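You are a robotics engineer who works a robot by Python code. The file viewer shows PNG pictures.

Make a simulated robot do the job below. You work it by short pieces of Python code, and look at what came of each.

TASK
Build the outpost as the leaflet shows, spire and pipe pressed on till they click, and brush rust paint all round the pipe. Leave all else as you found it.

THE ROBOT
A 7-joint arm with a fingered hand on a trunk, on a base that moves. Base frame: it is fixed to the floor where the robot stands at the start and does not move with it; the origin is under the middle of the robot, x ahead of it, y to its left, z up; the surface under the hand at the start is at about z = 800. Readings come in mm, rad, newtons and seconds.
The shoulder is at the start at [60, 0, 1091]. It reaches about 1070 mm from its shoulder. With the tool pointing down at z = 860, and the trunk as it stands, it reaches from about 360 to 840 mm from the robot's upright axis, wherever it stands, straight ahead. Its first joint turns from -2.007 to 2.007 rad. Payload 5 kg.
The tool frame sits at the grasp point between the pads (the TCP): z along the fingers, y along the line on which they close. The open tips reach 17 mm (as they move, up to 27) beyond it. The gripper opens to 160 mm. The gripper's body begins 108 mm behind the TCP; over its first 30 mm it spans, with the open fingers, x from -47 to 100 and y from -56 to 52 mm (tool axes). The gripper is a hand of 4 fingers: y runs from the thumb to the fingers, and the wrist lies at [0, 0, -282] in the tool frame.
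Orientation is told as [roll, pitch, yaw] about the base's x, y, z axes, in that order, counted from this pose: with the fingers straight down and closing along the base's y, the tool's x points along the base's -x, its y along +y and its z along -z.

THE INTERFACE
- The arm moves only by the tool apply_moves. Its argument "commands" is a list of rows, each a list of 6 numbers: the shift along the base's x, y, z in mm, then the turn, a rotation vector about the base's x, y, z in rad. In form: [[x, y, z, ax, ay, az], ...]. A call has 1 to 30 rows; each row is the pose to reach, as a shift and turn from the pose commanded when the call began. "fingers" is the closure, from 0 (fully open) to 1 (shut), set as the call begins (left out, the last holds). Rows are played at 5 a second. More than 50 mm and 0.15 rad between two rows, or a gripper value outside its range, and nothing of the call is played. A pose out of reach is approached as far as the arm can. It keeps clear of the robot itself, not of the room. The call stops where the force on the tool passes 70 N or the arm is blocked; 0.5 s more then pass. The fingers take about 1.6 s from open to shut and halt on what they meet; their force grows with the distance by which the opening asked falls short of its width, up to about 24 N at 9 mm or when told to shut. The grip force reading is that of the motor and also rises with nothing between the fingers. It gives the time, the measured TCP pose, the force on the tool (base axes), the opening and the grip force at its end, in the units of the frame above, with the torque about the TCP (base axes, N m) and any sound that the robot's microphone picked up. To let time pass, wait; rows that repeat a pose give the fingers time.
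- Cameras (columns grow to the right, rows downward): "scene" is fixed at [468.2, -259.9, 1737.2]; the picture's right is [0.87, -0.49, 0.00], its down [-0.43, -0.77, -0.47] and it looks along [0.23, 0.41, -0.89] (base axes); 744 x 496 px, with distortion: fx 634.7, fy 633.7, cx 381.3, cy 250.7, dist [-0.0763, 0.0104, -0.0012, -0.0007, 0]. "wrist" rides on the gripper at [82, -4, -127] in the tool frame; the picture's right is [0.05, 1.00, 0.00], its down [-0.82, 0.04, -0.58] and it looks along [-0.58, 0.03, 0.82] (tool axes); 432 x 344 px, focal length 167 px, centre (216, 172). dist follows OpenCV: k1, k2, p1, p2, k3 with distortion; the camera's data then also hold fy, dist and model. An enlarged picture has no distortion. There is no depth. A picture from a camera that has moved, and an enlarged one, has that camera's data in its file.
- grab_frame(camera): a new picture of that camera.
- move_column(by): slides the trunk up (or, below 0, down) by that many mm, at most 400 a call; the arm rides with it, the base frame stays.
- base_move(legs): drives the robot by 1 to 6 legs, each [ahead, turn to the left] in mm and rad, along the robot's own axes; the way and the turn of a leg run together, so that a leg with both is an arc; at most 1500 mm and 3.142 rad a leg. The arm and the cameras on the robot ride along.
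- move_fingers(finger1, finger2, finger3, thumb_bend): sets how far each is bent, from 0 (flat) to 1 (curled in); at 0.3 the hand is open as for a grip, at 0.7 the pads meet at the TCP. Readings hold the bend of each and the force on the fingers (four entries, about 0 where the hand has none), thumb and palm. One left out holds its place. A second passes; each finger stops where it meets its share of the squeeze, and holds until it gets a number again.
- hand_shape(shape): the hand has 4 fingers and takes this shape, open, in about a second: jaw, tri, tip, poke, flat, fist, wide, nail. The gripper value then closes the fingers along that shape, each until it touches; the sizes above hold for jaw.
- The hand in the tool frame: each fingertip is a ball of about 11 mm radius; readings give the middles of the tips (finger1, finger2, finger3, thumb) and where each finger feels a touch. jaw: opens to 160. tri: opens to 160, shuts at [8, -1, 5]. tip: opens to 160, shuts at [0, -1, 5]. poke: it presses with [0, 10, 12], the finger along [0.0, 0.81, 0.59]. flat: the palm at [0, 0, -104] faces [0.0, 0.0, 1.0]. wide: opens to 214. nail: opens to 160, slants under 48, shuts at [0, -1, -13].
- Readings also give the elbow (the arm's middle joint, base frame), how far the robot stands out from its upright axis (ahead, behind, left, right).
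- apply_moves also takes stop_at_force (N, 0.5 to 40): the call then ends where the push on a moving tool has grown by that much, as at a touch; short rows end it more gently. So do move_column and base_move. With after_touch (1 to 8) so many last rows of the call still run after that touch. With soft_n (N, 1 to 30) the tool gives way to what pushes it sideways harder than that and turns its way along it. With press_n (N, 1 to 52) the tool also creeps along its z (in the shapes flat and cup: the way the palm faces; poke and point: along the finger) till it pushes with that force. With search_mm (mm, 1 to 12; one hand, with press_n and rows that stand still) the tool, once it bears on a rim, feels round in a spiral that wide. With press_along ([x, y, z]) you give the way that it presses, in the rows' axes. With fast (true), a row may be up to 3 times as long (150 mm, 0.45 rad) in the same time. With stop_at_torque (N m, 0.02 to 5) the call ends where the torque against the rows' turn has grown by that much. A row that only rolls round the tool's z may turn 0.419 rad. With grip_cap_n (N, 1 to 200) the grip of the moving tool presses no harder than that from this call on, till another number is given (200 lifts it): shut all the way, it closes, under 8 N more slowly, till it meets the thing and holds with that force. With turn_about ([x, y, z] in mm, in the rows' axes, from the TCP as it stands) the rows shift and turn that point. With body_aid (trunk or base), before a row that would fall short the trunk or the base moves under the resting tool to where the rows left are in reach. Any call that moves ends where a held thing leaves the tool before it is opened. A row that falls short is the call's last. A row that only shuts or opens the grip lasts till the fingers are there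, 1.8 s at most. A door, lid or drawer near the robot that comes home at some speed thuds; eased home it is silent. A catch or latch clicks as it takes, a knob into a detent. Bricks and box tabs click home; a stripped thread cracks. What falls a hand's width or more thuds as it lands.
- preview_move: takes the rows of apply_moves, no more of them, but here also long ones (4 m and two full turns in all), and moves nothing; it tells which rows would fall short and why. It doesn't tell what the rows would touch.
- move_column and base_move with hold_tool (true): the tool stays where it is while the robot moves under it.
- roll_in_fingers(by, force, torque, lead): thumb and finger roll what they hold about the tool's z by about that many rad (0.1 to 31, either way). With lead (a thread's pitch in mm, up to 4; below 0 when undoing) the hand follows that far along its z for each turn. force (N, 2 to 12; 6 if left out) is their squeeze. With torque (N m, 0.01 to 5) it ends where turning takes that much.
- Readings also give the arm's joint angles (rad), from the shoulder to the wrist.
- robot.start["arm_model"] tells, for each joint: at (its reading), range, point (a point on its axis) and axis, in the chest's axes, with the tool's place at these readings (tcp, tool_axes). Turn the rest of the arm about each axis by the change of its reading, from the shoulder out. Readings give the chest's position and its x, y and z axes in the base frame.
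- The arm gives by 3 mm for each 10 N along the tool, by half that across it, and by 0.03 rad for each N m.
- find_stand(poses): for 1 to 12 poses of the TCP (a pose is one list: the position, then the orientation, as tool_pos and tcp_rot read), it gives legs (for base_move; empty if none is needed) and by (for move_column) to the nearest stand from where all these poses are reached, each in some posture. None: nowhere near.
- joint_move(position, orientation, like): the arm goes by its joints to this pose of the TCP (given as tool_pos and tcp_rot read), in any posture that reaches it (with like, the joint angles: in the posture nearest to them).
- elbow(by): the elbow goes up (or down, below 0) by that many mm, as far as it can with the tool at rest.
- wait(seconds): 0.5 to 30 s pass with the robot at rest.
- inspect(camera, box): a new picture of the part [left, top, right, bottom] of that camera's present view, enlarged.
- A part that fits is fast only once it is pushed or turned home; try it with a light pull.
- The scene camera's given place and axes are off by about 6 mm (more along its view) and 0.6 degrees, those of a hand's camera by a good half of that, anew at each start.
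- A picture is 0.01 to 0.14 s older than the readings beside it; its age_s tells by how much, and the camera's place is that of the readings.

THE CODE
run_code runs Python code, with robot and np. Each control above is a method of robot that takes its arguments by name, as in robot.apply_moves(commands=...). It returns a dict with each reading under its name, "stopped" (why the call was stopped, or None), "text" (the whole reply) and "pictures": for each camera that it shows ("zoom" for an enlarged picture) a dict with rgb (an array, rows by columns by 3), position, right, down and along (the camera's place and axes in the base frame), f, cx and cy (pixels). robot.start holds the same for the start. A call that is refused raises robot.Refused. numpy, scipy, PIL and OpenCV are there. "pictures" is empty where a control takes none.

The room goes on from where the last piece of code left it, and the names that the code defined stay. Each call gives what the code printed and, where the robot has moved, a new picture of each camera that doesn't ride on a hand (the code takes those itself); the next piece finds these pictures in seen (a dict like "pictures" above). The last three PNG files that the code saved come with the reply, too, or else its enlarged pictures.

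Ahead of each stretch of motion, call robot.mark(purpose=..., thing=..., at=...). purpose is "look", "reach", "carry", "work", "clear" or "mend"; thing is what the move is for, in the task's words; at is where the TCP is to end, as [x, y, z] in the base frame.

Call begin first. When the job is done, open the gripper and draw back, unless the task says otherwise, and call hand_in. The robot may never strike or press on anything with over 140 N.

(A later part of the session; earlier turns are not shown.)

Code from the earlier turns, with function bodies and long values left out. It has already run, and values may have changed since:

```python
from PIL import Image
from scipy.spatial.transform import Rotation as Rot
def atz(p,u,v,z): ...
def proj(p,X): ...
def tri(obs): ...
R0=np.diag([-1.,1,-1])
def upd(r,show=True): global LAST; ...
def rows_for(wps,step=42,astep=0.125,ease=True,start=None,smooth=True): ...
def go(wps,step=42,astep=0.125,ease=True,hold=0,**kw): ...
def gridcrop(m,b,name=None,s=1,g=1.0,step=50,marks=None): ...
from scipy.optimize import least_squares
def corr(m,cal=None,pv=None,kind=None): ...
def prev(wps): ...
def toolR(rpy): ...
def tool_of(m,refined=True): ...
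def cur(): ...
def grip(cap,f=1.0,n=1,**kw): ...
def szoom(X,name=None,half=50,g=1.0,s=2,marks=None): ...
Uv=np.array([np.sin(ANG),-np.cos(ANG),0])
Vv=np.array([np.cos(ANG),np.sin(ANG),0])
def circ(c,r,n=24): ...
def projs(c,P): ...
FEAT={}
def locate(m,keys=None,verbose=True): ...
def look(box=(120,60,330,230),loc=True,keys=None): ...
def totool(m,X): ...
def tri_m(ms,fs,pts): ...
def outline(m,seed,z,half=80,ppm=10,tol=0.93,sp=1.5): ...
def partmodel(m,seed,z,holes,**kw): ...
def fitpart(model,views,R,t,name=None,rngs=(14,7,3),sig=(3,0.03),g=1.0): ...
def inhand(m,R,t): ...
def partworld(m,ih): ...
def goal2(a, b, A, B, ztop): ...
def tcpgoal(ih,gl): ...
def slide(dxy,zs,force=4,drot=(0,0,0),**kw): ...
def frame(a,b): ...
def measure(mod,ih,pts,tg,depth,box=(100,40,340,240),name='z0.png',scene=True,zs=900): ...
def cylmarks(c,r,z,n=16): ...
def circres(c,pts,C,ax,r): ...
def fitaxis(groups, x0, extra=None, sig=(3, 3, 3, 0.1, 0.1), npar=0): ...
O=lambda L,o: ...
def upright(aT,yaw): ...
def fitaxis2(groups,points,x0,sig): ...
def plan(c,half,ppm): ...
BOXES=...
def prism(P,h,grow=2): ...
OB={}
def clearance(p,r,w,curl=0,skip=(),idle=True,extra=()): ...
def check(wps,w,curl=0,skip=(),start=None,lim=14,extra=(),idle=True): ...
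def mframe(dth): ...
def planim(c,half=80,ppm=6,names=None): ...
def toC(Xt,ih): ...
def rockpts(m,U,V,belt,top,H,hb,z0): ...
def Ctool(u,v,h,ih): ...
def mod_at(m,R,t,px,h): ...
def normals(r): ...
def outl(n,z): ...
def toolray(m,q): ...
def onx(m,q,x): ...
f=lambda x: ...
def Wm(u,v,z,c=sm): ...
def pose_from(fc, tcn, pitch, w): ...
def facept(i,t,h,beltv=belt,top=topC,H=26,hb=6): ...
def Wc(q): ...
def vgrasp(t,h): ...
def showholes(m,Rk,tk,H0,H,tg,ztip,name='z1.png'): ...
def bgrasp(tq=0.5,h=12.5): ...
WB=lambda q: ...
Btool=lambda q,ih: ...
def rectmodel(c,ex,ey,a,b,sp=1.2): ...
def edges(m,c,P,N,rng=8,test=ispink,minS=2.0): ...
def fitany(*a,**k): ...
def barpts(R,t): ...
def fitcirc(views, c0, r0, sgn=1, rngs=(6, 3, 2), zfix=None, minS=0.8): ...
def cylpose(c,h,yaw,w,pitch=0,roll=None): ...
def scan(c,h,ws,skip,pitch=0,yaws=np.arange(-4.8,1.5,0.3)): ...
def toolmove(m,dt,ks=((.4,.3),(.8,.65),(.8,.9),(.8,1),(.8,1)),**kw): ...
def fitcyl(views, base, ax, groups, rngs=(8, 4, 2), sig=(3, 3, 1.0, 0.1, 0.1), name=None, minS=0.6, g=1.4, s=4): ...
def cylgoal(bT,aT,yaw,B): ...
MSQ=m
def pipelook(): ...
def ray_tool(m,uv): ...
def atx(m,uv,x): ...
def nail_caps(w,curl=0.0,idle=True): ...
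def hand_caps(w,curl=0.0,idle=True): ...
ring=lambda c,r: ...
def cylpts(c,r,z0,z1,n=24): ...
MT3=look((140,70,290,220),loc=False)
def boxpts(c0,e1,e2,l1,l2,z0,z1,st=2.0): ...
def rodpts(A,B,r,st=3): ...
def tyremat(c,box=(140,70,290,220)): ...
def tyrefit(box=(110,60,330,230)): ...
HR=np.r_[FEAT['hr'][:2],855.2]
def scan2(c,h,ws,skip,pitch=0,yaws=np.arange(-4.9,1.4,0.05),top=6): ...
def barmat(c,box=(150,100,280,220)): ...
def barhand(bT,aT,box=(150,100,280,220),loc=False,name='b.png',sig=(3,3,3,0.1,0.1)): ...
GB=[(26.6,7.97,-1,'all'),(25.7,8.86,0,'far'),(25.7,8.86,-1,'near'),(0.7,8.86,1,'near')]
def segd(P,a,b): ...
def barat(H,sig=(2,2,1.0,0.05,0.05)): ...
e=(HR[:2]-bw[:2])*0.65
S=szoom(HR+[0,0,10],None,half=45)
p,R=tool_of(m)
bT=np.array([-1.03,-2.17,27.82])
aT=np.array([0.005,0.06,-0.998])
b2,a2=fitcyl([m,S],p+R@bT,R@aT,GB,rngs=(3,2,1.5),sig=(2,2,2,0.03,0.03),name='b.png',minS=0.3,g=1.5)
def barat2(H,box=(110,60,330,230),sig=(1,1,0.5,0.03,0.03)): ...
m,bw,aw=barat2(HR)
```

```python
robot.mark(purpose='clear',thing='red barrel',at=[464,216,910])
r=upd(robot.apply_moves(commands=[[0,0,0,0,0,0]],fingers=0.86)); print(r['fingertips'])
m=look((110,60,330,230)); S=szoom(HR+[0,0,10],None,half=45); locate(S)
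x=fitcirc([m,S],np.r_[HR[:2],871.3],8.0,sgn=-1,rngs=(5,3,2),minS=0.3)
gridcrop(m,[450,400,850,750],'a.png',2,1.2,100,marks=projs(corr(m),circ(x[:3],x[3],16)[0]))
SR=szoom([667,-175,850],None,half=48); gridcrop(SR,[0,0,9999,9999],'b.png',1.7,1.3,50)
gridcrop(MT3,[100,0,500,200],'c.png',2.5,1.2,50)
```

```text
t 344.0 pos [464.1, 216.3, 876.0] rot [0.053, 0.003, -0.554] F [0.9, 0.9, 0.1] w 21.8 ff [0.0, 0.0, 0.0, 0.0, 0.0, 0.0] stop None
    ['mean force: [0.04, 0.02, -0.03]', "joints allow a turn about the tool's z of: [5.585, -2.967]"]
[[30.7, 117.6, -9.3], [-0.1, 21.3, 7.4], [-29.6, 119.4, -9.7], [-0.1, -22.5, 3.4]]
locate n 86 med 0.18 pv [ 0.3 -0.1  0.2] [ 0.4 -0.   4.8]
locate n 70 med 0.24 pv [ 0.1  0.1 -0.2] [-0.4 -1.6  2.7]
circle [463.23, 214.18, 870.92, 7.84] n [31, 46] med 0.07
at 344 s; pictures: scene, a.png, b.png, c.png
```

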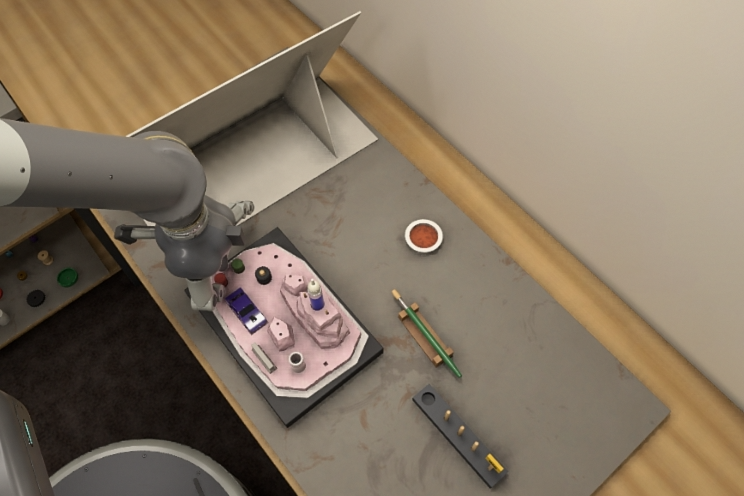

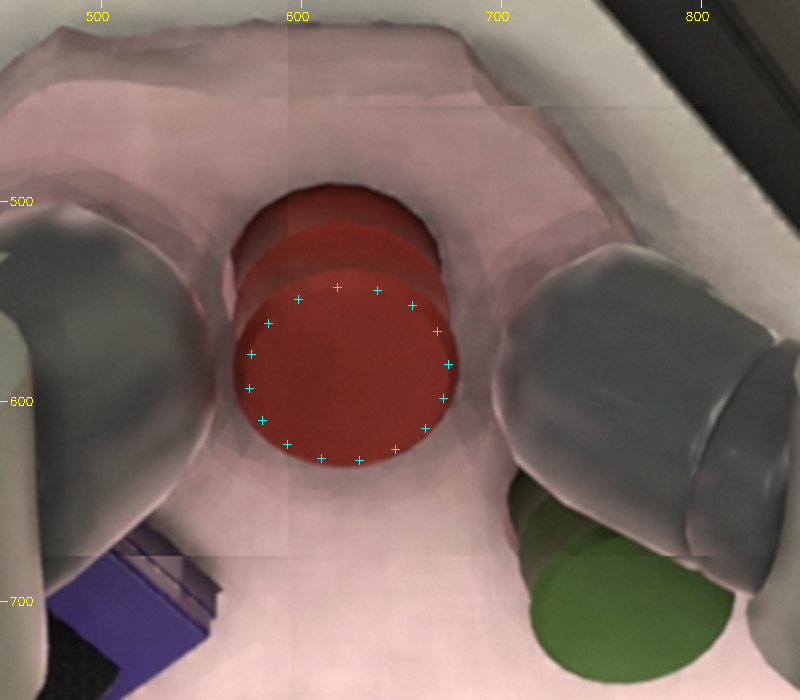

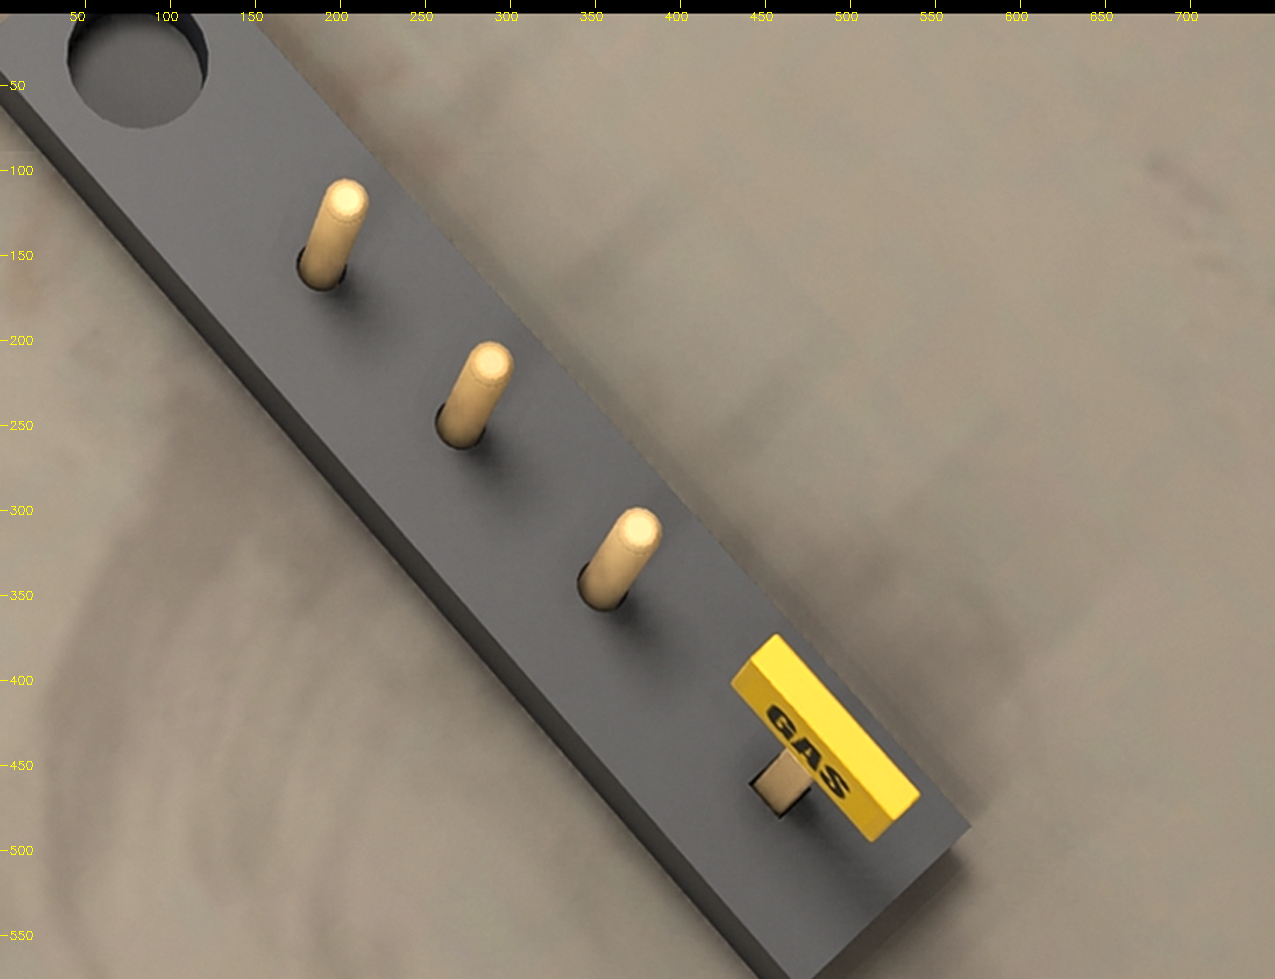

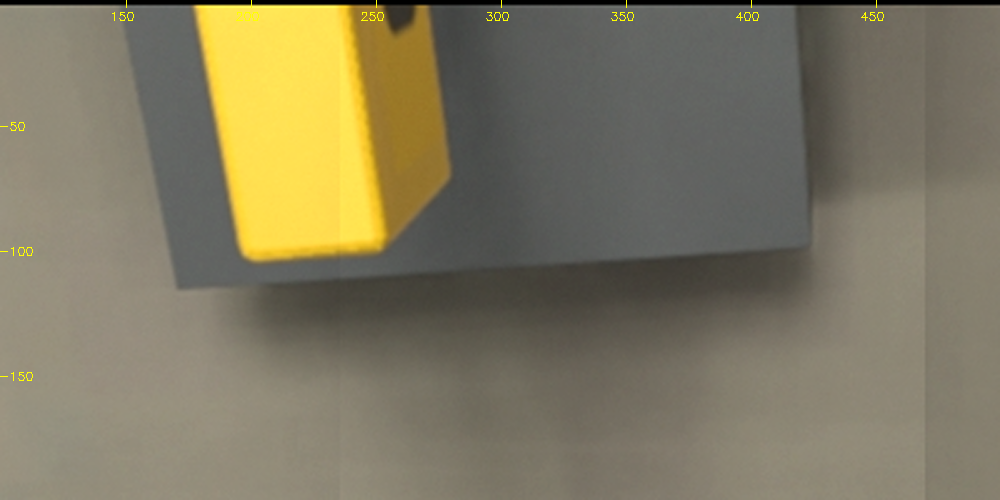

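```python
OB['red']=cylpts(HR,9,855,871.2)
cs=corr(SR); c3=corr(MT3)
C_=tri([(cs,526,482.5),(c3,196.5,104)]); D_=tri([(cs,541,467),(c3,253.5,100.5)]); print(C_,D_)
zt=(C_[0][2]+D_[0][2])/2
T4=np.array([atz(cs,*q,zt) for q in[(456.5,373),(441,387),(526,482.5),(541,467)]]); print(T4, np.linalg.norm(T4[0]-T4[3]),np.linalg.norm(T4[0]-T4[1]),np.arctan2(*(T4[2]+T4[3]-T4[0]-T4[1])[1::-1]))
for h in (14,16,18): print(h,proj(cs,T4[1]-[0,0,h]),proj(cs,T4[2]-[0,0,h]),proj(c3,D_[0]-[0,0,h]))
print([atz(cs,*q,828.5) for q in[(440.5,460.5),(459,481),(477,463)]])
print(FEAT['sq'], BOXES)
gridcrop(SR,[410,360,560,510],'a.png',6,1.2,10)
q=proj(corr(MSQ),np.r_[FEAT['sq'][:2],855.2]); gridcrop(MSQ,[q[0]-60,q[1]-60,q[0]+60,q[1]+60],'b.png',6,1.2,10)
```

```text
(array([ 673.3, -227.6,  876.9]), [np.float64(0.06994176860714676), np.float64(0.06994176860700346)]) (array([ 677.9, -226.7,  877.2]), [np.float64(0.15925110813793947), np.float64(0.15925110813800653)])
[[ 673.  -201.4  877.1]
 [ 668.4 -202.2  877.1]
 [ 673.2 -227.6  877.1]
 [ 677.8 -226.5  877.1]] 25.581432609664308 4.6444595772411805 -1.381325521316419
14 [431.4 398.7] [515.  492.9] [274.4  74.8]
16 [430.1 400.3] [513.5 494.3] [277.1  71.9]
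18 [428.7 401.9] [512.  495.8] [279.7  69.1]
[array([ 670.5, -212. ,  828.5]), array([ 671.6, -217.7,  828.5]), array([ 677.4, -216.5,  828.5])]
[543.9  21.6   2.7   2.7] [('body', array([ -50.,  -56., -167.]), array([  50.,   52., -104.])), ('cam', array([  50.,  -22., -160.]), array([ 100.,   14., -110.]))]
at 344 s; pictures: a.png, b.png
```

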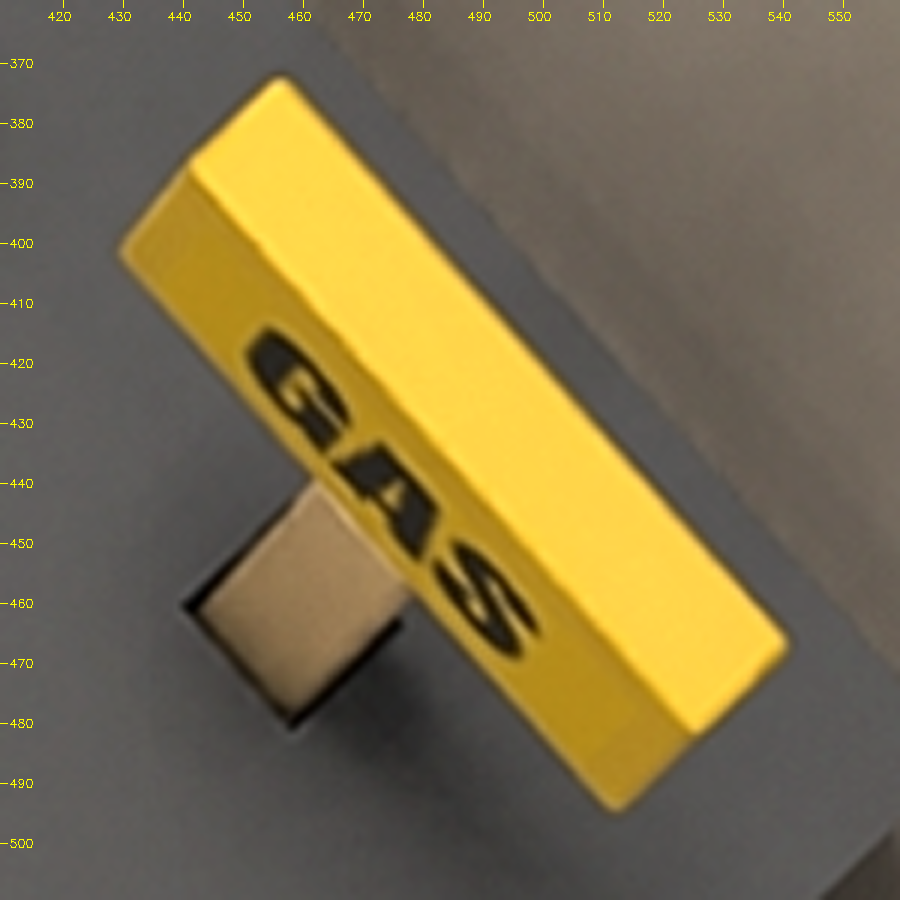

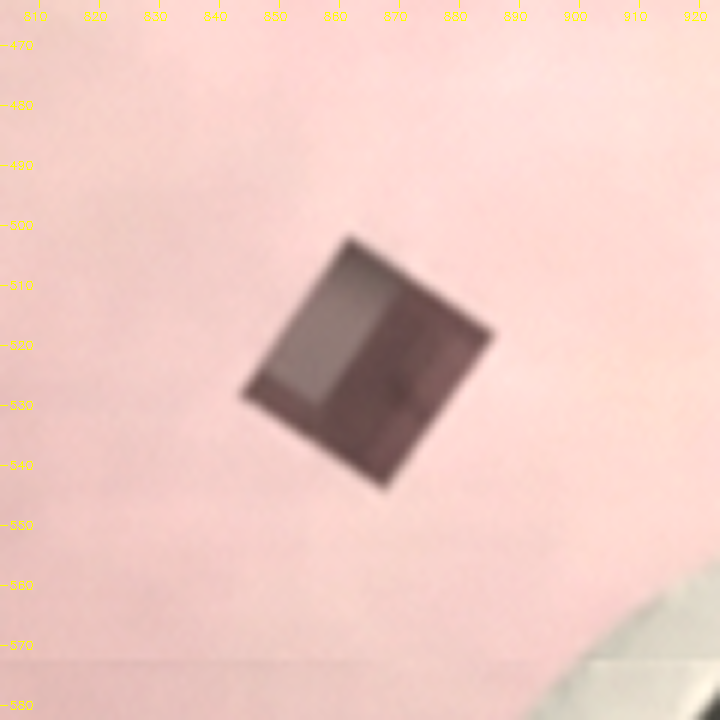

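```python
SQ=np.r_[FEAT['sq'][:2],855.2]; cq=corr(MSQ)
K=[atz(cq,*q,855.2) for q in[(862.3,501.5),(886.7,518),(868,544.5),(844,528.3)]]; print(np.round(K,2).tolist(),np.round(np.mean(K,0),2))
for i in range(4): d=K[(i+1)%4]-K[i]; print('%.2f %.3f'%(np.linalg.norm(d),(np.arctan2(d[1],d[0]))%(np.pi/2)))
for h in (8,10,12,14,16,18): print(h,proj(cq,K[2]-[0,0,h]))
def los(A,B,skip=('base','plinth')):
    return sorted([(round(segd(P,np.array(A,float),np.array(B,float)),1),n) for n,P in OB.items() if n not in skip])[:3]
for yaw,pit in((-1.385,0),(-1.385,0.15),(-4.527,0)):
    rp=(0.08,pit,yaw); R=toolR(rp); p=SQ+[0,0,3+60-6]-R@np.array([0,-1,5]); C=p+R@np.array([82,-4,-127])
    print(yaw,pit,los(C,SQ+(C-SQ)*0.03),{n:(round(v[0],1),v[1]) for n,v in clearance(p-[0,0,14],rp,14,1.0).items() if v[0]<25})
print(OB['slab'][:,2].max(),OB['rockD'][:,2].max(),OB['rockA'][:,2].max())
```

```text
[[546.22, 24.87, 855.2], [547.25, 19.31, 855.2], [541.6, 18.25, 855.2], [540.63, 23.79, 855.2]] [543.9  21.6 855.2]
5.66 0.183
5.74 0.186
5.63 0.174
5.70 0.191
8 [859.7 533.7]
10 [857.8 531.1]
12 [855.8 528.6]
14 [853.9 526.1]
16 [852.1 523.6]
18 [850.2 521.2]
-1.385 0 [(np.float64(20.0), 'slab'), (np.float64(20.1), 'pipe'), (np.float64(23.7), 'rockA')] {'tower': (np.float64(12.8), 'idlep30'), 'slab': (np.float64(17.9), 'f2tip'), 'rockD': (np.float64(10.8), 'f2tip'), 'rockA': (np.float64(19.2), 'f2tip'), 'pipe': (np.float64(6.0), 'thtip')}
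-1.385 0.15 [(np.float64(21.7), 'pipe'), (np.float64(22.1), 'slab'), (np.float64(26.6), 'rockA')] {'slab': (np.float64(17.9), 'f2tip'), 'rockD': (np.float64(11.4), 'f2tip'), 'rockA': (np.float64(19.3), 'f2tip'), 'pipe': (np.float64(6.0), 'thtip')}
-4.527 0 [(np.float64(27.0), 'slab'), (np.float64(30.7), 'pipe'), (np.float64(37.9), 'rockD')] {'tower': (np.float64(15.6), 'body'), 'slab': (np.float64(13.8), 'thnail'), 'rockD': (np.float64(8.9), 'thtip'), 'rockA': (np.float64(17.5), 'thtip'), 'dowels': (np.float64(24.4), 'thmid'), 'pipe': (np.float64(8.6), 'f2tip')}
875.5246746896383 895.5178360944759 911.7969387986911
at 344 s; pictures: none, as the robot has not moved
```

```python
SGt=np.array([673.1,-214.4,877.1]); OB['sign']=np.vstack([boxpts(SGt-Uv*12.8-Vv*2.3,Uv,Vv,25.6,4.6,860,877.1),cylpts(SGt,2.5,828,860,8)])
rg=(0.083,0.05,-1.383); pg=SGt-[0,0,6.5]-toolR(rg)@np.array([0,-1,5]); p,r_=cur()
wps=[(p+[0,0,28],r_),((445,180,935),(0.055,0,-0.5)),((428,80,945),(0.06,0,-0.5)),((445,-40,945),(0.06,0.02,-0.75)),((540,-150,940),(0.07,0.04,-1.15)),((650,-208,925),rg),(pg+[0,0,28],rg)]
check(wps+[(pg,rg)],22,0,skip=(),lim=35); print(prev(wps)); print(len(rows_for(wps,40)),pg)
```

```text
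clear: {'red': (3.7, 'thtip', [462, 215, 885]), 'green': (6.5, 'f2tip', [462, 215, 885]), 'sign': (7.5, 'thtip', [674, -215, 884]), 'car': (9.0, 'thnail', [462, 215, 885]), 'base': (9.5, 'thnail', [462, 215, 885]), 'tower': (11.3, 'idle-30', [439, 4, 945]), 'gussets': (24.6, 'idle30', [462, 215, 885]), 'post3': (26.0, 'thtip', [674, -215, 876]), 'rack': (26.2, 'thnail', [674, -215, 876]), 'plinth': (28.5, 'thnail', [462, 215, 885])}
every row is in reach
17 [ 673.7 -214.5  875.7]
at 344 s; pictures: scene
```

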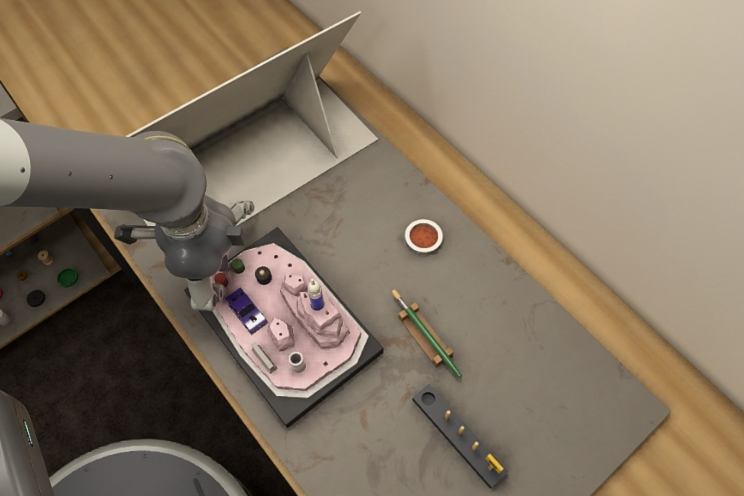

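```python
wps=[(p+[0,0,32],r_),((440,185,940),(0.055,0,-0.5)),((415,90,948),(0.06,0,-0.45)),((425,-45,948),(0.06,0.02,-0.55)),((530,-160,940),(0.07,0.04,-1.1)),((650,-210,925),rg),(pg+[0,0,28],rg)]
check(wps,22,0,skip=('red','green','car','base'),lim=35)
robot.mark(purpose='reach',thing='sign',at=[674,-214,876])
r=go(wps,step=38,hold=1); print(r['fingertips'])
MS1=look((150,90,280,220),loc=False); gridcrop(MS1,[0,0,9999,9999],'a.png',1.3,1.0,50,marks=projs(corr(MS1),T4))
```

```text
clear: {'sign': (16.3, 'thtip', [674, -215, 904]), 'gussets': (24.6, 'idle30', [462, 215, 885]), 'plinth': (28.5, 'thnail', [462, 215, 885])}
t 348.2 pos [673.6, -213.2, 903.7] rot [0.075, 0.045, -1.383] F [-0.1, -0.3, 0.5] w 21.7 ff [0.0, 0.1, 0.0, 0.0, 0.0, 0.0] stop None
    ["joints allow a turn about the tool's z of: [5.411, -2.443]"]
[[30.4, 125.0, -15.1], [-0.1, 21.3, 7.4], [-29.7, 124.8, -14.6], [-0.1, -22.5, 3.4]]
at 348 s; pictures: scene, a.png
```

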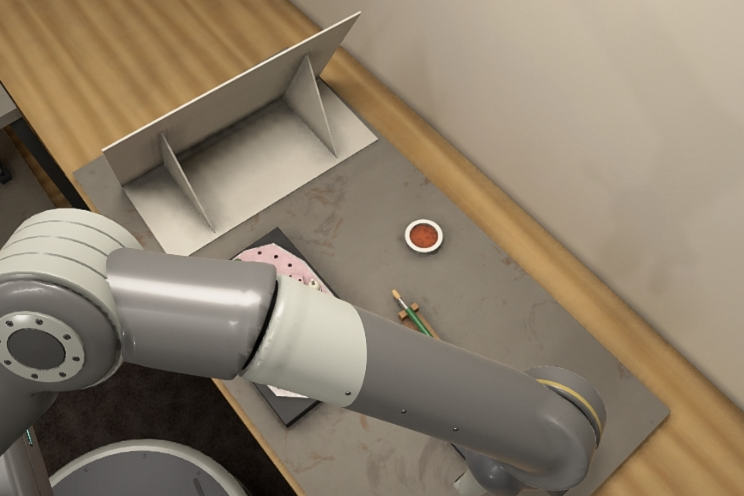

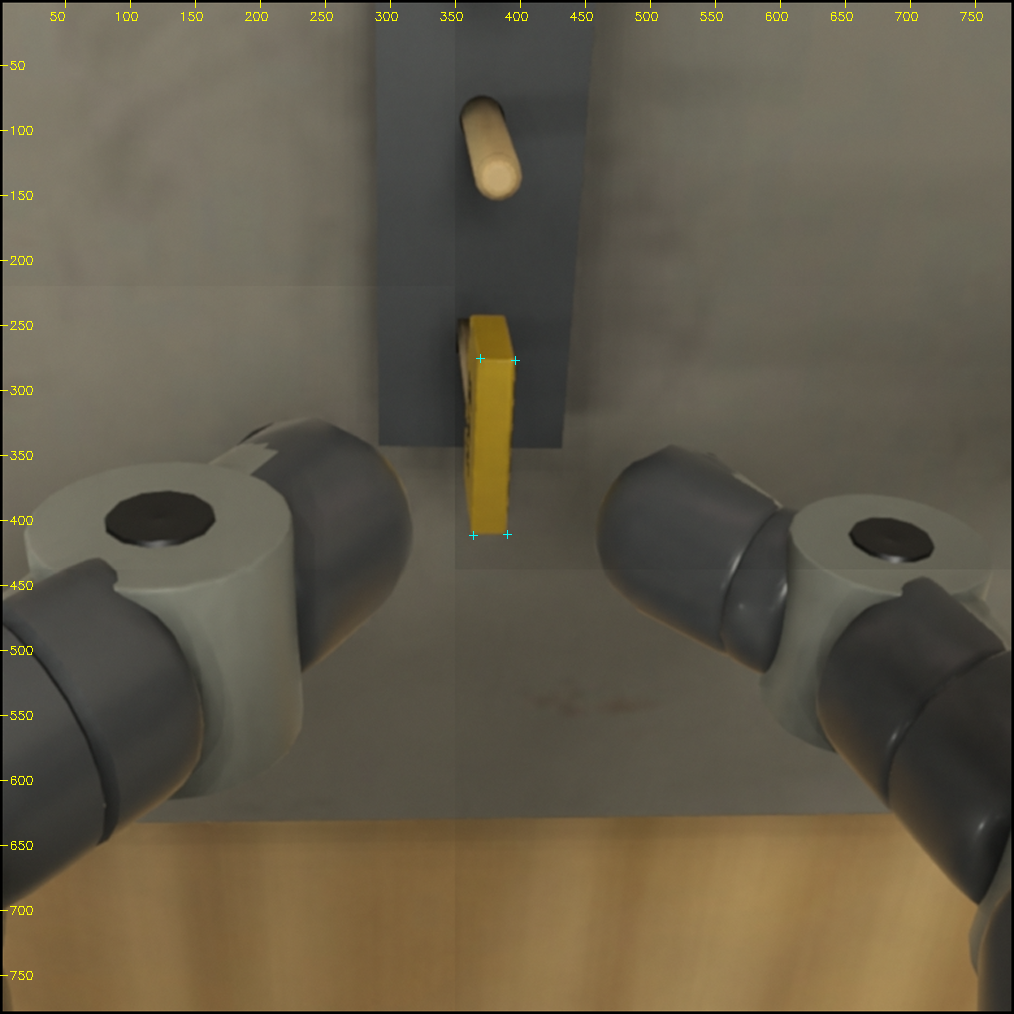

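```python
def signmodel():
    # sign frame: origin top centre, x along the plate, y across, z up
    P,N=rectmodel(np.zeros(3),np.array([1.,0,0]),np.array([0,1.,0]),12.8,2.33); return P,N
c1=corr(MS1); t=np.mean([atz(c1,*q,877.1) for q in[(367.5,276),(395,277),(362.5,410.5),(389,410)]],0); print(t,totool(MS1,t-[0,0,6.5]))
p,R=tool_of(MS1); d=t-[0,0,6.5]-R@np.array([0,-1.2,5])-p; print(d)
rows=[[float(x) for x in np.r_[d[:2]*k,d[2]*q,0,0,0]] for k,q in((.4,.25),(.7,.55),(.75,.8),(.75,.95),(.75,1),(.75,1))]
r=upd(robot.apply_moves(commands=rows,stop_at_force=3)); print(r['fingertips'])
MS2=look((150,90,280,220),loc=False); gridcrop(MS2,[200,150,600,550],'a.png',2.4,1.3,20,marks=projs(corr(MS2),T4))
```

```text
[ 672.9 -214.4  877.1] [-2.  -2.5 35.7]
[  1.1  -0.3 -30.8]
t 350.0 pos [677.6, -211.9, 871.8] rot [0.075, 0.047, -1.382] F [0.2, 0.2, 0.1] w 21.7 ff [0.0, 0.0, 0.0, 0.0, 0.0, 0.0] stop None
    ["joints allow a turn about the tool's z of: [5.411, -2.443]"]
[[30.4, 125.0, -15.1], [-0.1, 21.3, 7.4], [-29.7, 124.8, -14.6], [-0.1, -22.5, 3.4]]
at 350 s; pictures: scene, a.png
```

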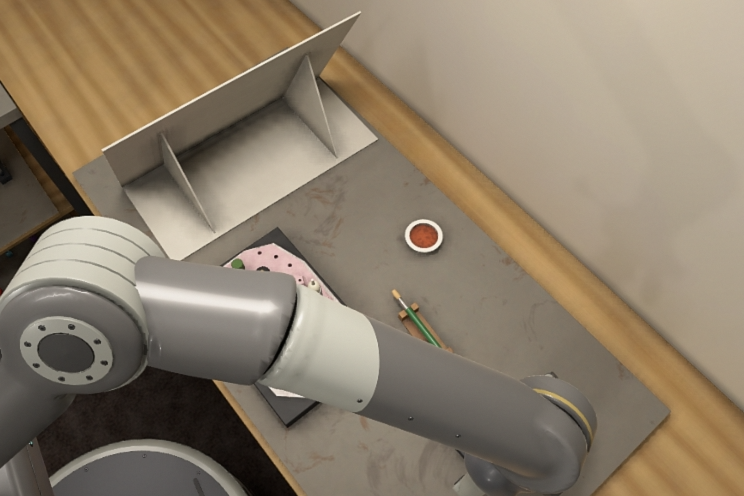

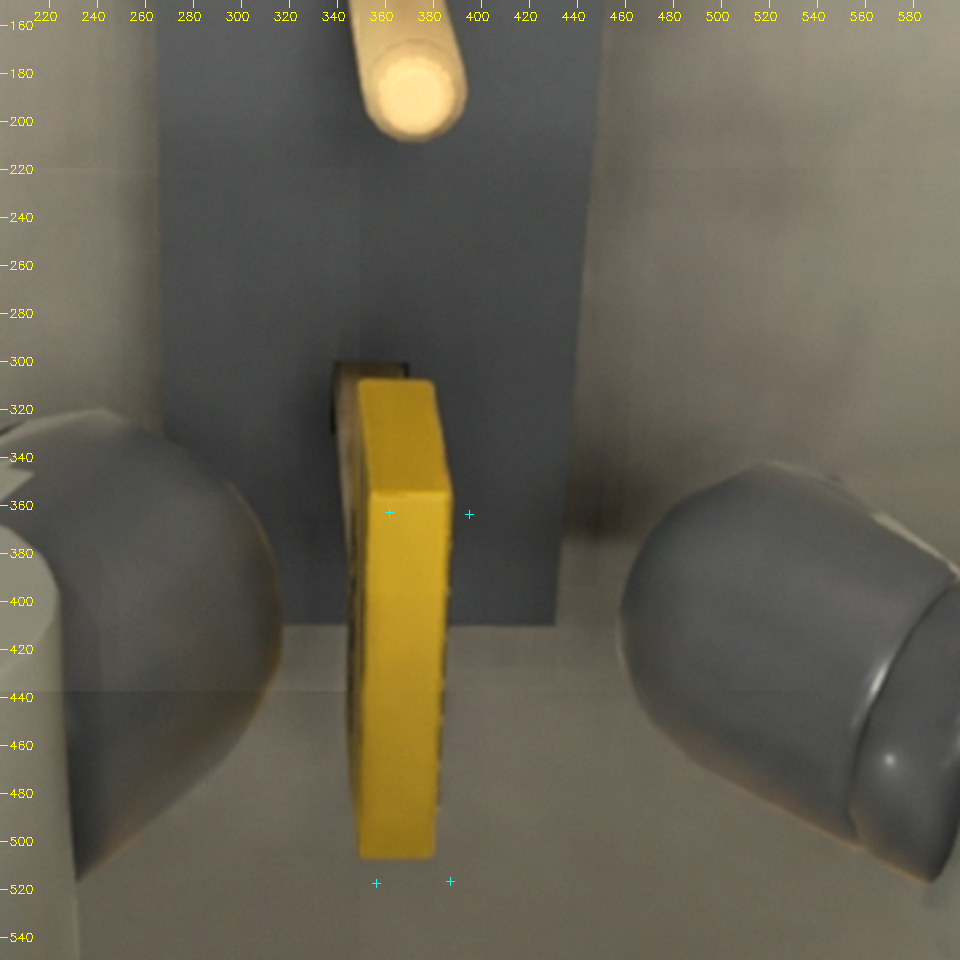

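```python
SIGNP=np.array([[12.8,-2.33,0],[12.8,2.33,0],[-12.8,-2.33,0],[-12.8,2.33,0],[12.8,-2.33,-17],[12.8,2.33,-17]])  # x toward camera (-U), y along V
Rs0=np.c_[-Uv,Vv,[0,0,1.]]
def signpnp(m,px,P=SIGNP,R0_=Rs0,t0=None,rot=1e-4):
    c=corr(m); px=np.array(px,float)
    f=lambda x:np.r_[(projs(c,P@(Rot.from_rotvec(x[3:]).as_matrix()@R0_).T+x[:3])-px).ravel(),x[3:]/rot]
    s=least_squares(f,np.r_[t0,0,0,0],x_scale=[1,1,1,.01,.01,.01]); print('pnp rms %.2f'%np.sqrt(np.mean(s.fun[:-3]**2)),np.round(s.x[3:],3)); return s.x[:3],Rot.from_rotvec(s.x[3:]).as_matrix()@R0_
t,_=signpnp(MS2,[(354,354.5),(388,354),(349,507),(380.5,507),(349.5,307.5),(380.5,307.5)],t0=SGt)
g=totool(MS2,t-[0,0,6.5]); print(t,g)
p,R=tool_of(MS2); d=R@(g-np.array([g[0]*0.5,-1.2,5])); print(d)
```

```text
pnp rms 0.45 [ 0. -0.  0.]
[ 672.  -213.9  875.5] [ 0.6 -3.7  1.9]
[-2.7 -0.3  2.9]
at 350 s; pictures: none, as the robot has not moved
```

```python
r=upd(robot.apply_moves(commands=[[-1.0,-0.15,1.2,0,0,0],[-1.7,-0.25,2.3,0,0,0],[-1.7,-0.25,2.3,0,0,0]]))
MS2=look((150,90,280,220),loc=False); gridcrop(MS2,[200,150,600,550],'a.png',2.4,1.3,20)
```

```text
t 350.7 pos [673.8, -212.4, 872.5] rot [0.075, 0.047, -1.382] F [0.3, 0.5, -0.5] w 21.7 ff [0.0, 0.0, 0.0, 0.0, 0.0, 0.0] stop None
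    ["joints allow a turn about the tool's z of: [5.411, -2.443]"]
at 351 s; pictures: scene, a.png
```

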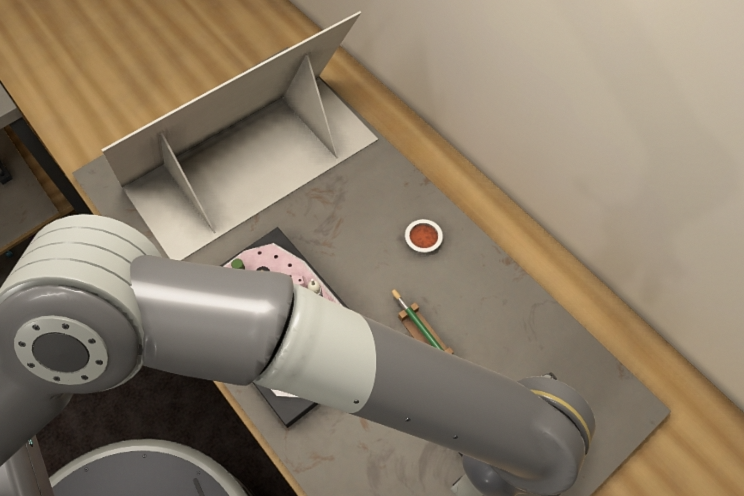

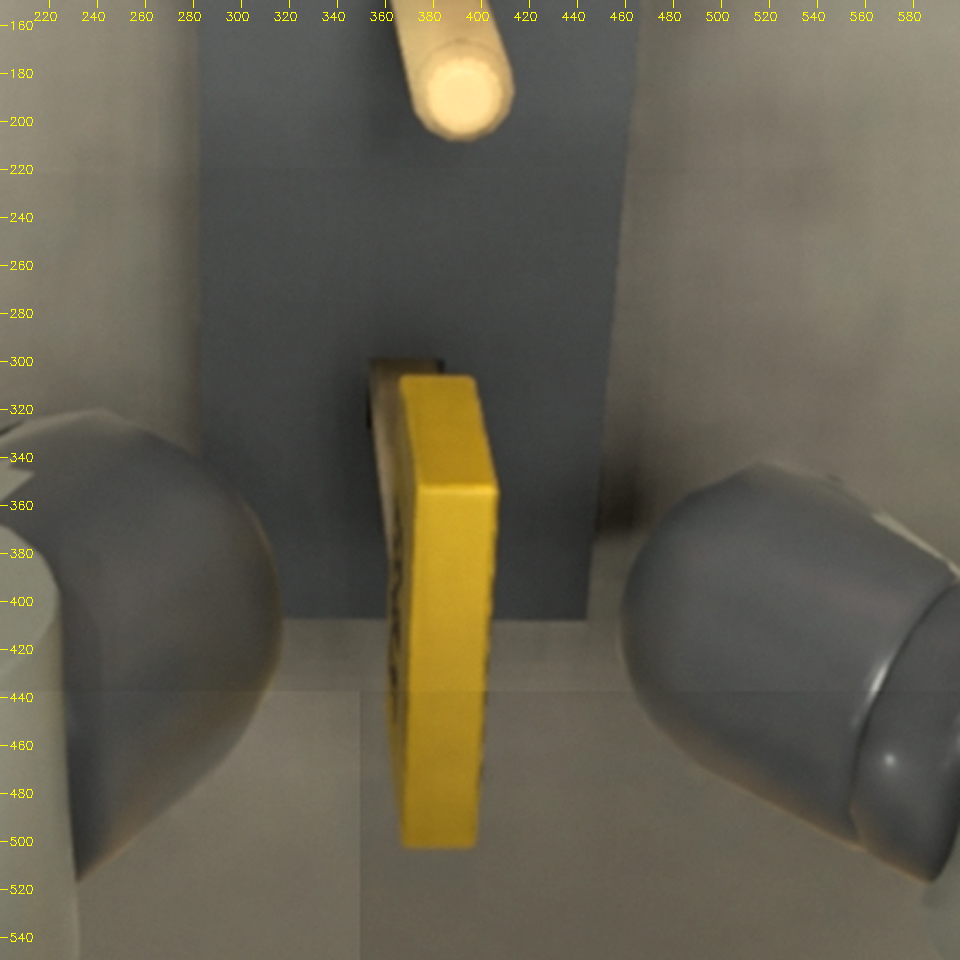

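```python
r=grip(6); normals(r)
assert r['finger forces'][1]>1.5
robot.mark(purpose='carry',thing='sign',at=[544,22,905])
r=upd(robot.apply_moves(commands=[[0,0,z,0,0,0] for z in(3,7,12,17,22)],stop_at_force=4)); normals(r); print(r['fingertips'])
MS3=look((150,90,280,220),loc=False); gridcrop(MS3,[200,150,600,550],'a.png',2.4,1.5,20)
```

```text
t 352.4 pos [673.9, -212.4, 872.5] rot [0.075, 0.047, -1.382] F [-0.6, 0.1, -0.3] w 0.0 ff [0.1, 5.8, 0.1, 0.0, 5.7, 0.0] stop None
    ['mean force: [-0.1, 0.16, 0.26]', 'touch: [-, [-0.6, 1.1, 6.4], -, [0.3, -4.0, 5.2]]', "joints allow a turn about the tool's z of: [5.411, -2.443]"]
   grip 5.6 [[29.9, 113.3, -6.0], [-0.2, 8.9, 7.4], [-30.4, 114.9, -6.1], [-0.1, -14.0, 3.8]] [0.12, 0.7, 0.11, 0.69]
  tip 1 len 7.9 side -3 down -7
  tip 3 len 10.1 side 2 down 8
t 353.8 pos [675.1, -211.2, 895.5] rot [0.076, 0.047, -1.382] F [-0.3, -0.2, 0.7] w 0.0 ff [0.0, 5.7, 0.1, 0.0, 5.8, 0.1] stop None
    ['touch: [-, [-0.3, 1.1, 6.2], -, [-0.2, -4.3, 5.7]]', "joints allow a turn about the tool's z of: [5.411, -2.443]"]
  tip 1 len 7.9 side -1 down -9
  tip 3 len 9.9 side -1 down 11
[[30.5, 97.2, 4.3], [-0.2, 8.9, 7.4], [-29.8, 97.1, 3.7], [-0.1, -14.0, 3.8]]
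at 354 s; pictures: scene, a.png
```

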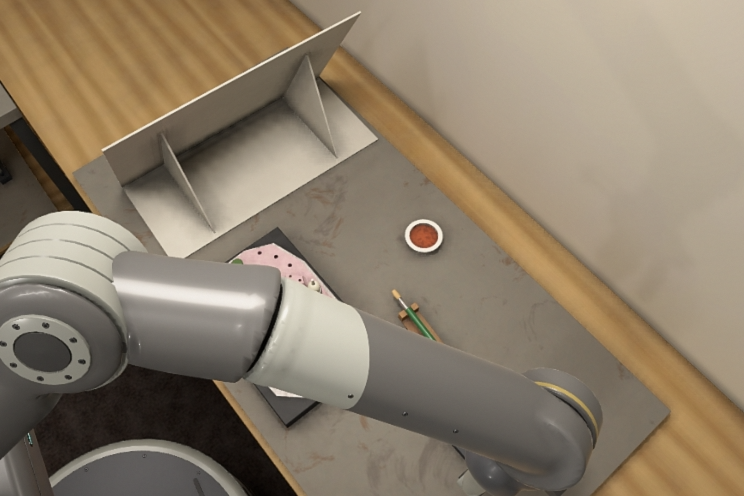

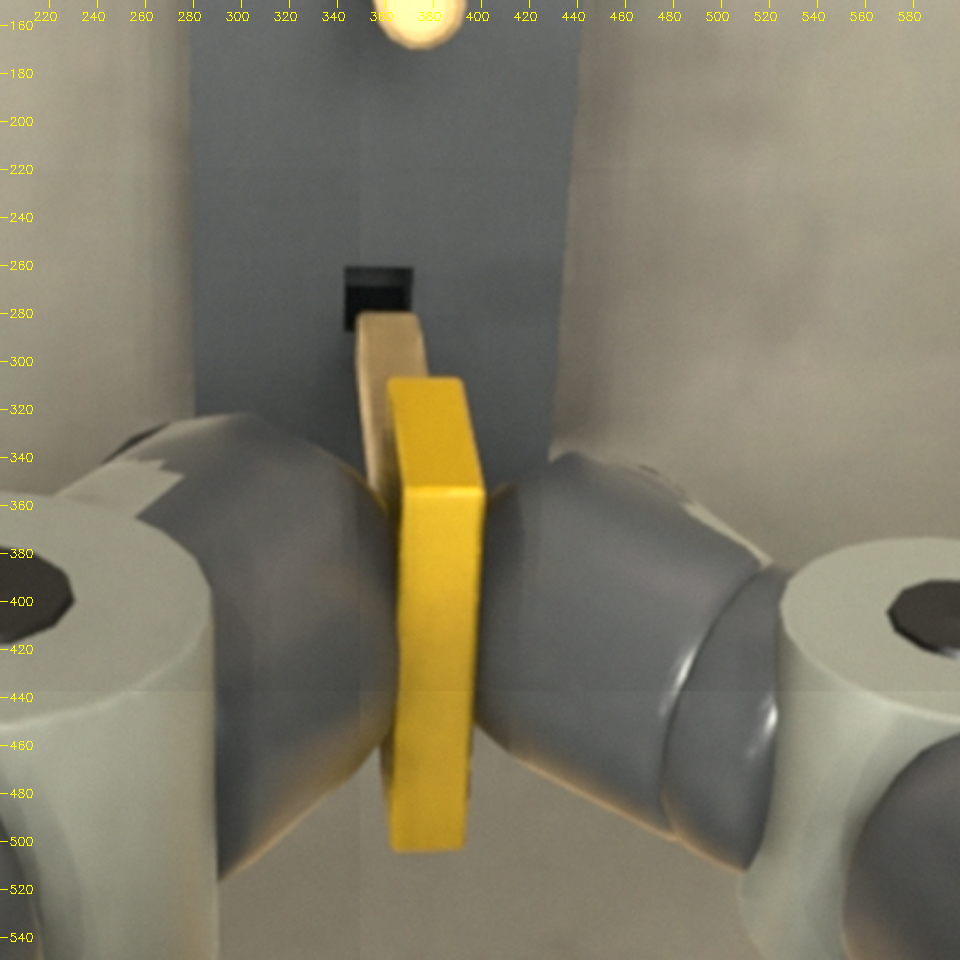

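```python
gridcrop(MS3,[330,250,420,370],'a.png',8,1.5,10)
px=[(368,352.5),(401.5,352.5),(362.5,504.5),(393,503.5),(361.5,307.5),(392,307.5)]
t,Rs=signpnp(MS3,px,t0=SGt+[0,0,23],rot=0.1)
p,R=tool_of(MS3); print(totool(MS3,t),np.round(R.T@Rs,3))
c=corr(MS3)
for L in (56,58,60,62,64): print(L,projs(c,np.array([[2.35,-2.35,-L],[2.35,2.35,-L]])@Rs.T+t))
```

```text
pnp rms 0.33 [-0.  0.  0.]
[ 0.2 -1.2 -2.6] [[ 1.  -0.   0.1]
 [-0.   1.   0.1]
 [ 0.1  0.1 -1. ]]
56 [[349.2 282.5]
 [373.3 282.9]]
58 [[348.8 278.9]
 [372.7 279.3]]
60 [[348.3 275.3]
 [372.  275.7]]
62 [[347.9 271.8]
 [371.4 272.2]]
64 [[347.5 268.4]
 [370.8 268.8]]
at 354 s; pictures: a.png
```

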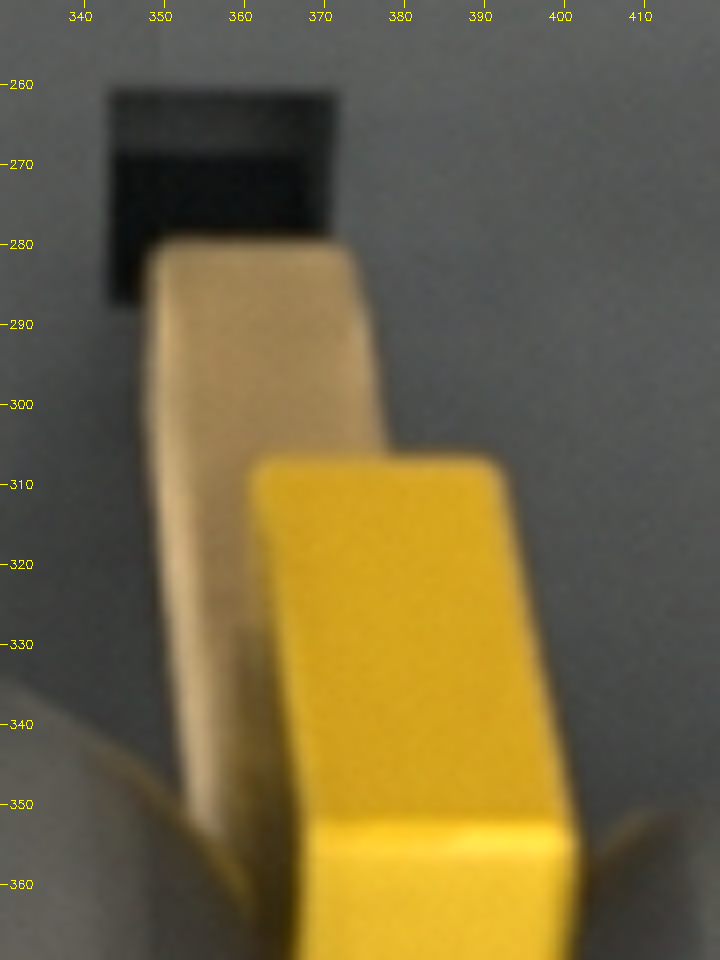

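```python
LS=57.7; RsT=R.T@Rs; tT=totool(MS3,t); bT=tT-RsT[:,2]*LS; aT=RsT[:,2]; print(np.round(bT,2).tolist(),np.round(RsT,3).tolist())
Rg=Rs0@RsT.T; rg=tuple(Rot.from_matrix(Rg@R0.T).as_euler('xyz')); pg=SQ+[0,0,6.5]-Rg@bT; print(pg,rg)
wps=[((668,-205,935),rg),((575,-80,940),rg),((542,-10,932),rg),(pg+[0,-3,6],rg),(pg,rg)]
ex=[('stem',bT+aT*3,tT,3.5)]
check(wps,2,1.65,skip=('sign',),lim=25,extra=ex); print(prev(wps))
r=go(wps,step=32,hold=1); normals(r)
assert r['stopped'] is None
MS4=look((110,60,330,230)); SS=szoom(SQ+[0,0,20],None,half=45); locate(SS); p,R=tool_of(MS4)
def signmarks(v,t,Rs): return projs(corr(v),np.vstack([SIGNP@Rs.T+t,np.array([[a,b,-LS] for a in(2.4,-2.4) for b in(2.4,-2.4)])@Rs.T+t,K]))
t=p+R@tT; Rs=R@RsT; print('err',SQ-(p+R@bT))
for v,n in((MS4,'a.png'),(SS,'b.png')):
    q=signmarks(v,t,Rs); lo=q.min(0)-30; hi=q.max(0)+30; gridcrop(v,[*lo,*hi],n,min(7,950/(hi-lo).max()),1.2,10,marks=q)
```

```text
[-2.84, -5.84, 54.86] [[0.999, -0.0, 0.053], [-0.004, 0.997, 0.08], [0.053, 0.08, -0.995]]
[545.3  21.8 916.9] (np.float64(0.07979807034426722), np.float64(0.0530755682263897), np.float64(-1.3848055454894999))
clear: {'base': (6.1, 'stem', [545, 22, 917]), 'post3': (17.2, 'stem', [658, -192, 936]), 'pipe': (17.3, 'thnail', [545, 22, 917]), 'rack': (20.1, 'stem', [672, -212, 905]), 'rockD': (20.3, 'f2tip', [545, 22, 917]), 'rockA': (21.1, 'f2tip', [545, 22, 917]), 'tower': (22.0, 'idlep30', [545, 22, 917]), 'slab': (22.0, 'stem', [545, 22, 917])}
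every row is in reach
t 356.5 pos [545.1, 20.7, 919.1] rot [0.082, 0.053, -1.383] F [-0.1, 0.0, 0.2] w 0.0 ff [0.0, 5.8, 0.0, 0.0, 5.7, 0.0] stop None
    ['touch: [-, [-0.7, 1.3, 5.5], -, [0.1, -4.5, 4.7]]', "joints allow a turn about the tool's z of: [5.411, -2.443]"]
  tip 1 len 7.8 side -4 down -14
  tip 3 len 9.5 side 1 down 5
locate n 30 med 0.32 pv [ 1.9 -0.3  2. ] [-0.6 -0.3  0.6]
locate n 19 med 0.07 pv [ 0.1 -0.  -0. ] [-0.1 -1.1 -0.3]
err [-1.4  1.3 -8.5]
at 357 s; pictures: scene, a.png, b.png
```

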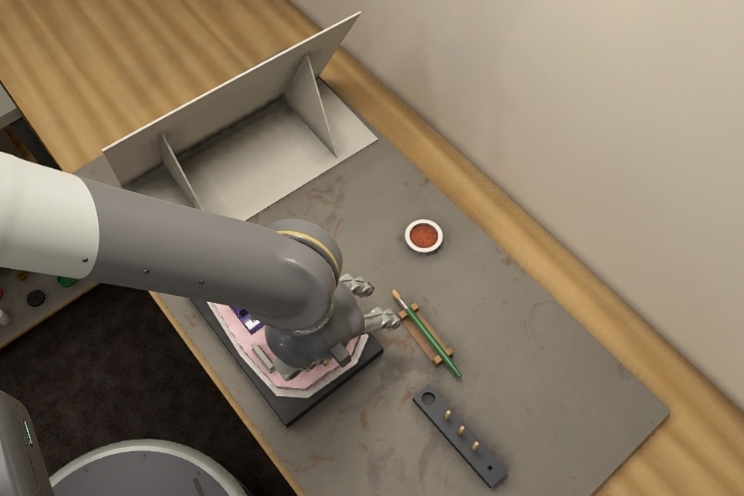

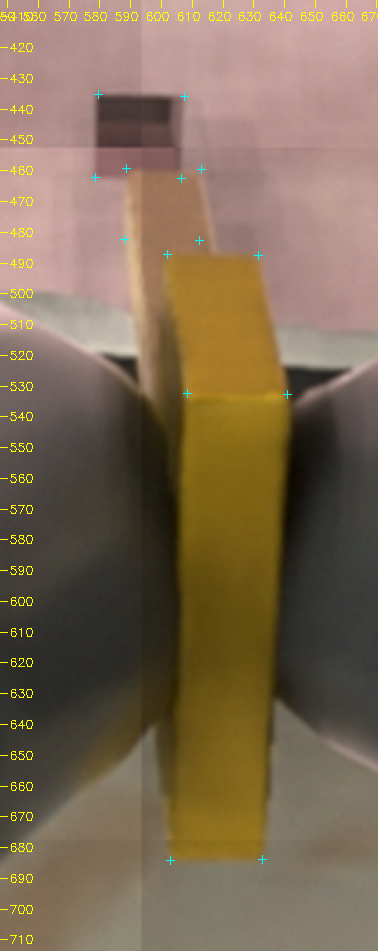

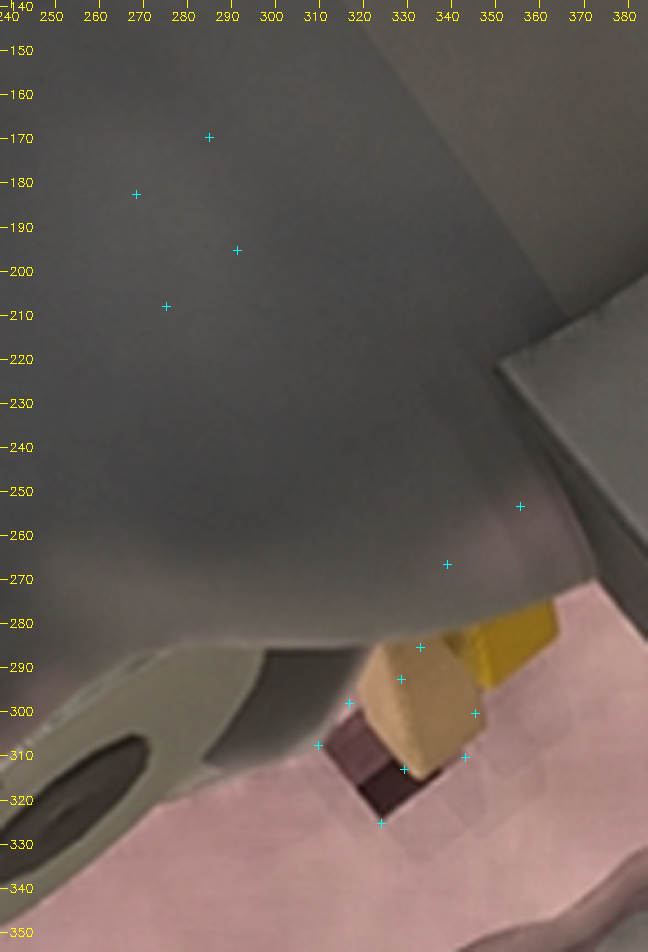

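```python
def footviews():
    q=projs(corr(MS4),np.array(K)).mean(0); a=gridcrop(MS4,[q[0]-35,q[1]-30,q[0]+40,q[1]+50],None,10,1.3,10,marks=projs(corr(MS4),np.array(K)))
    q=projs(corr(SS),np.array(K)).mean(0); b=gridcrop(SS,[q[0]-35,q[1]-40,q[0]+40,q[1]+40],None,10,1.3,10,marks=projs(corr(SS),np.array(K)))
    H=max(a.shape[0],b.shape[0]); Image.fromarray(np.hstack([np.pad(i,((0,H-i.shape[0]),(0,0),(0,0))) for i in(a,b)])).save('a.png')
footviews()
```

```text
at 357 s; pictures: a.png
```

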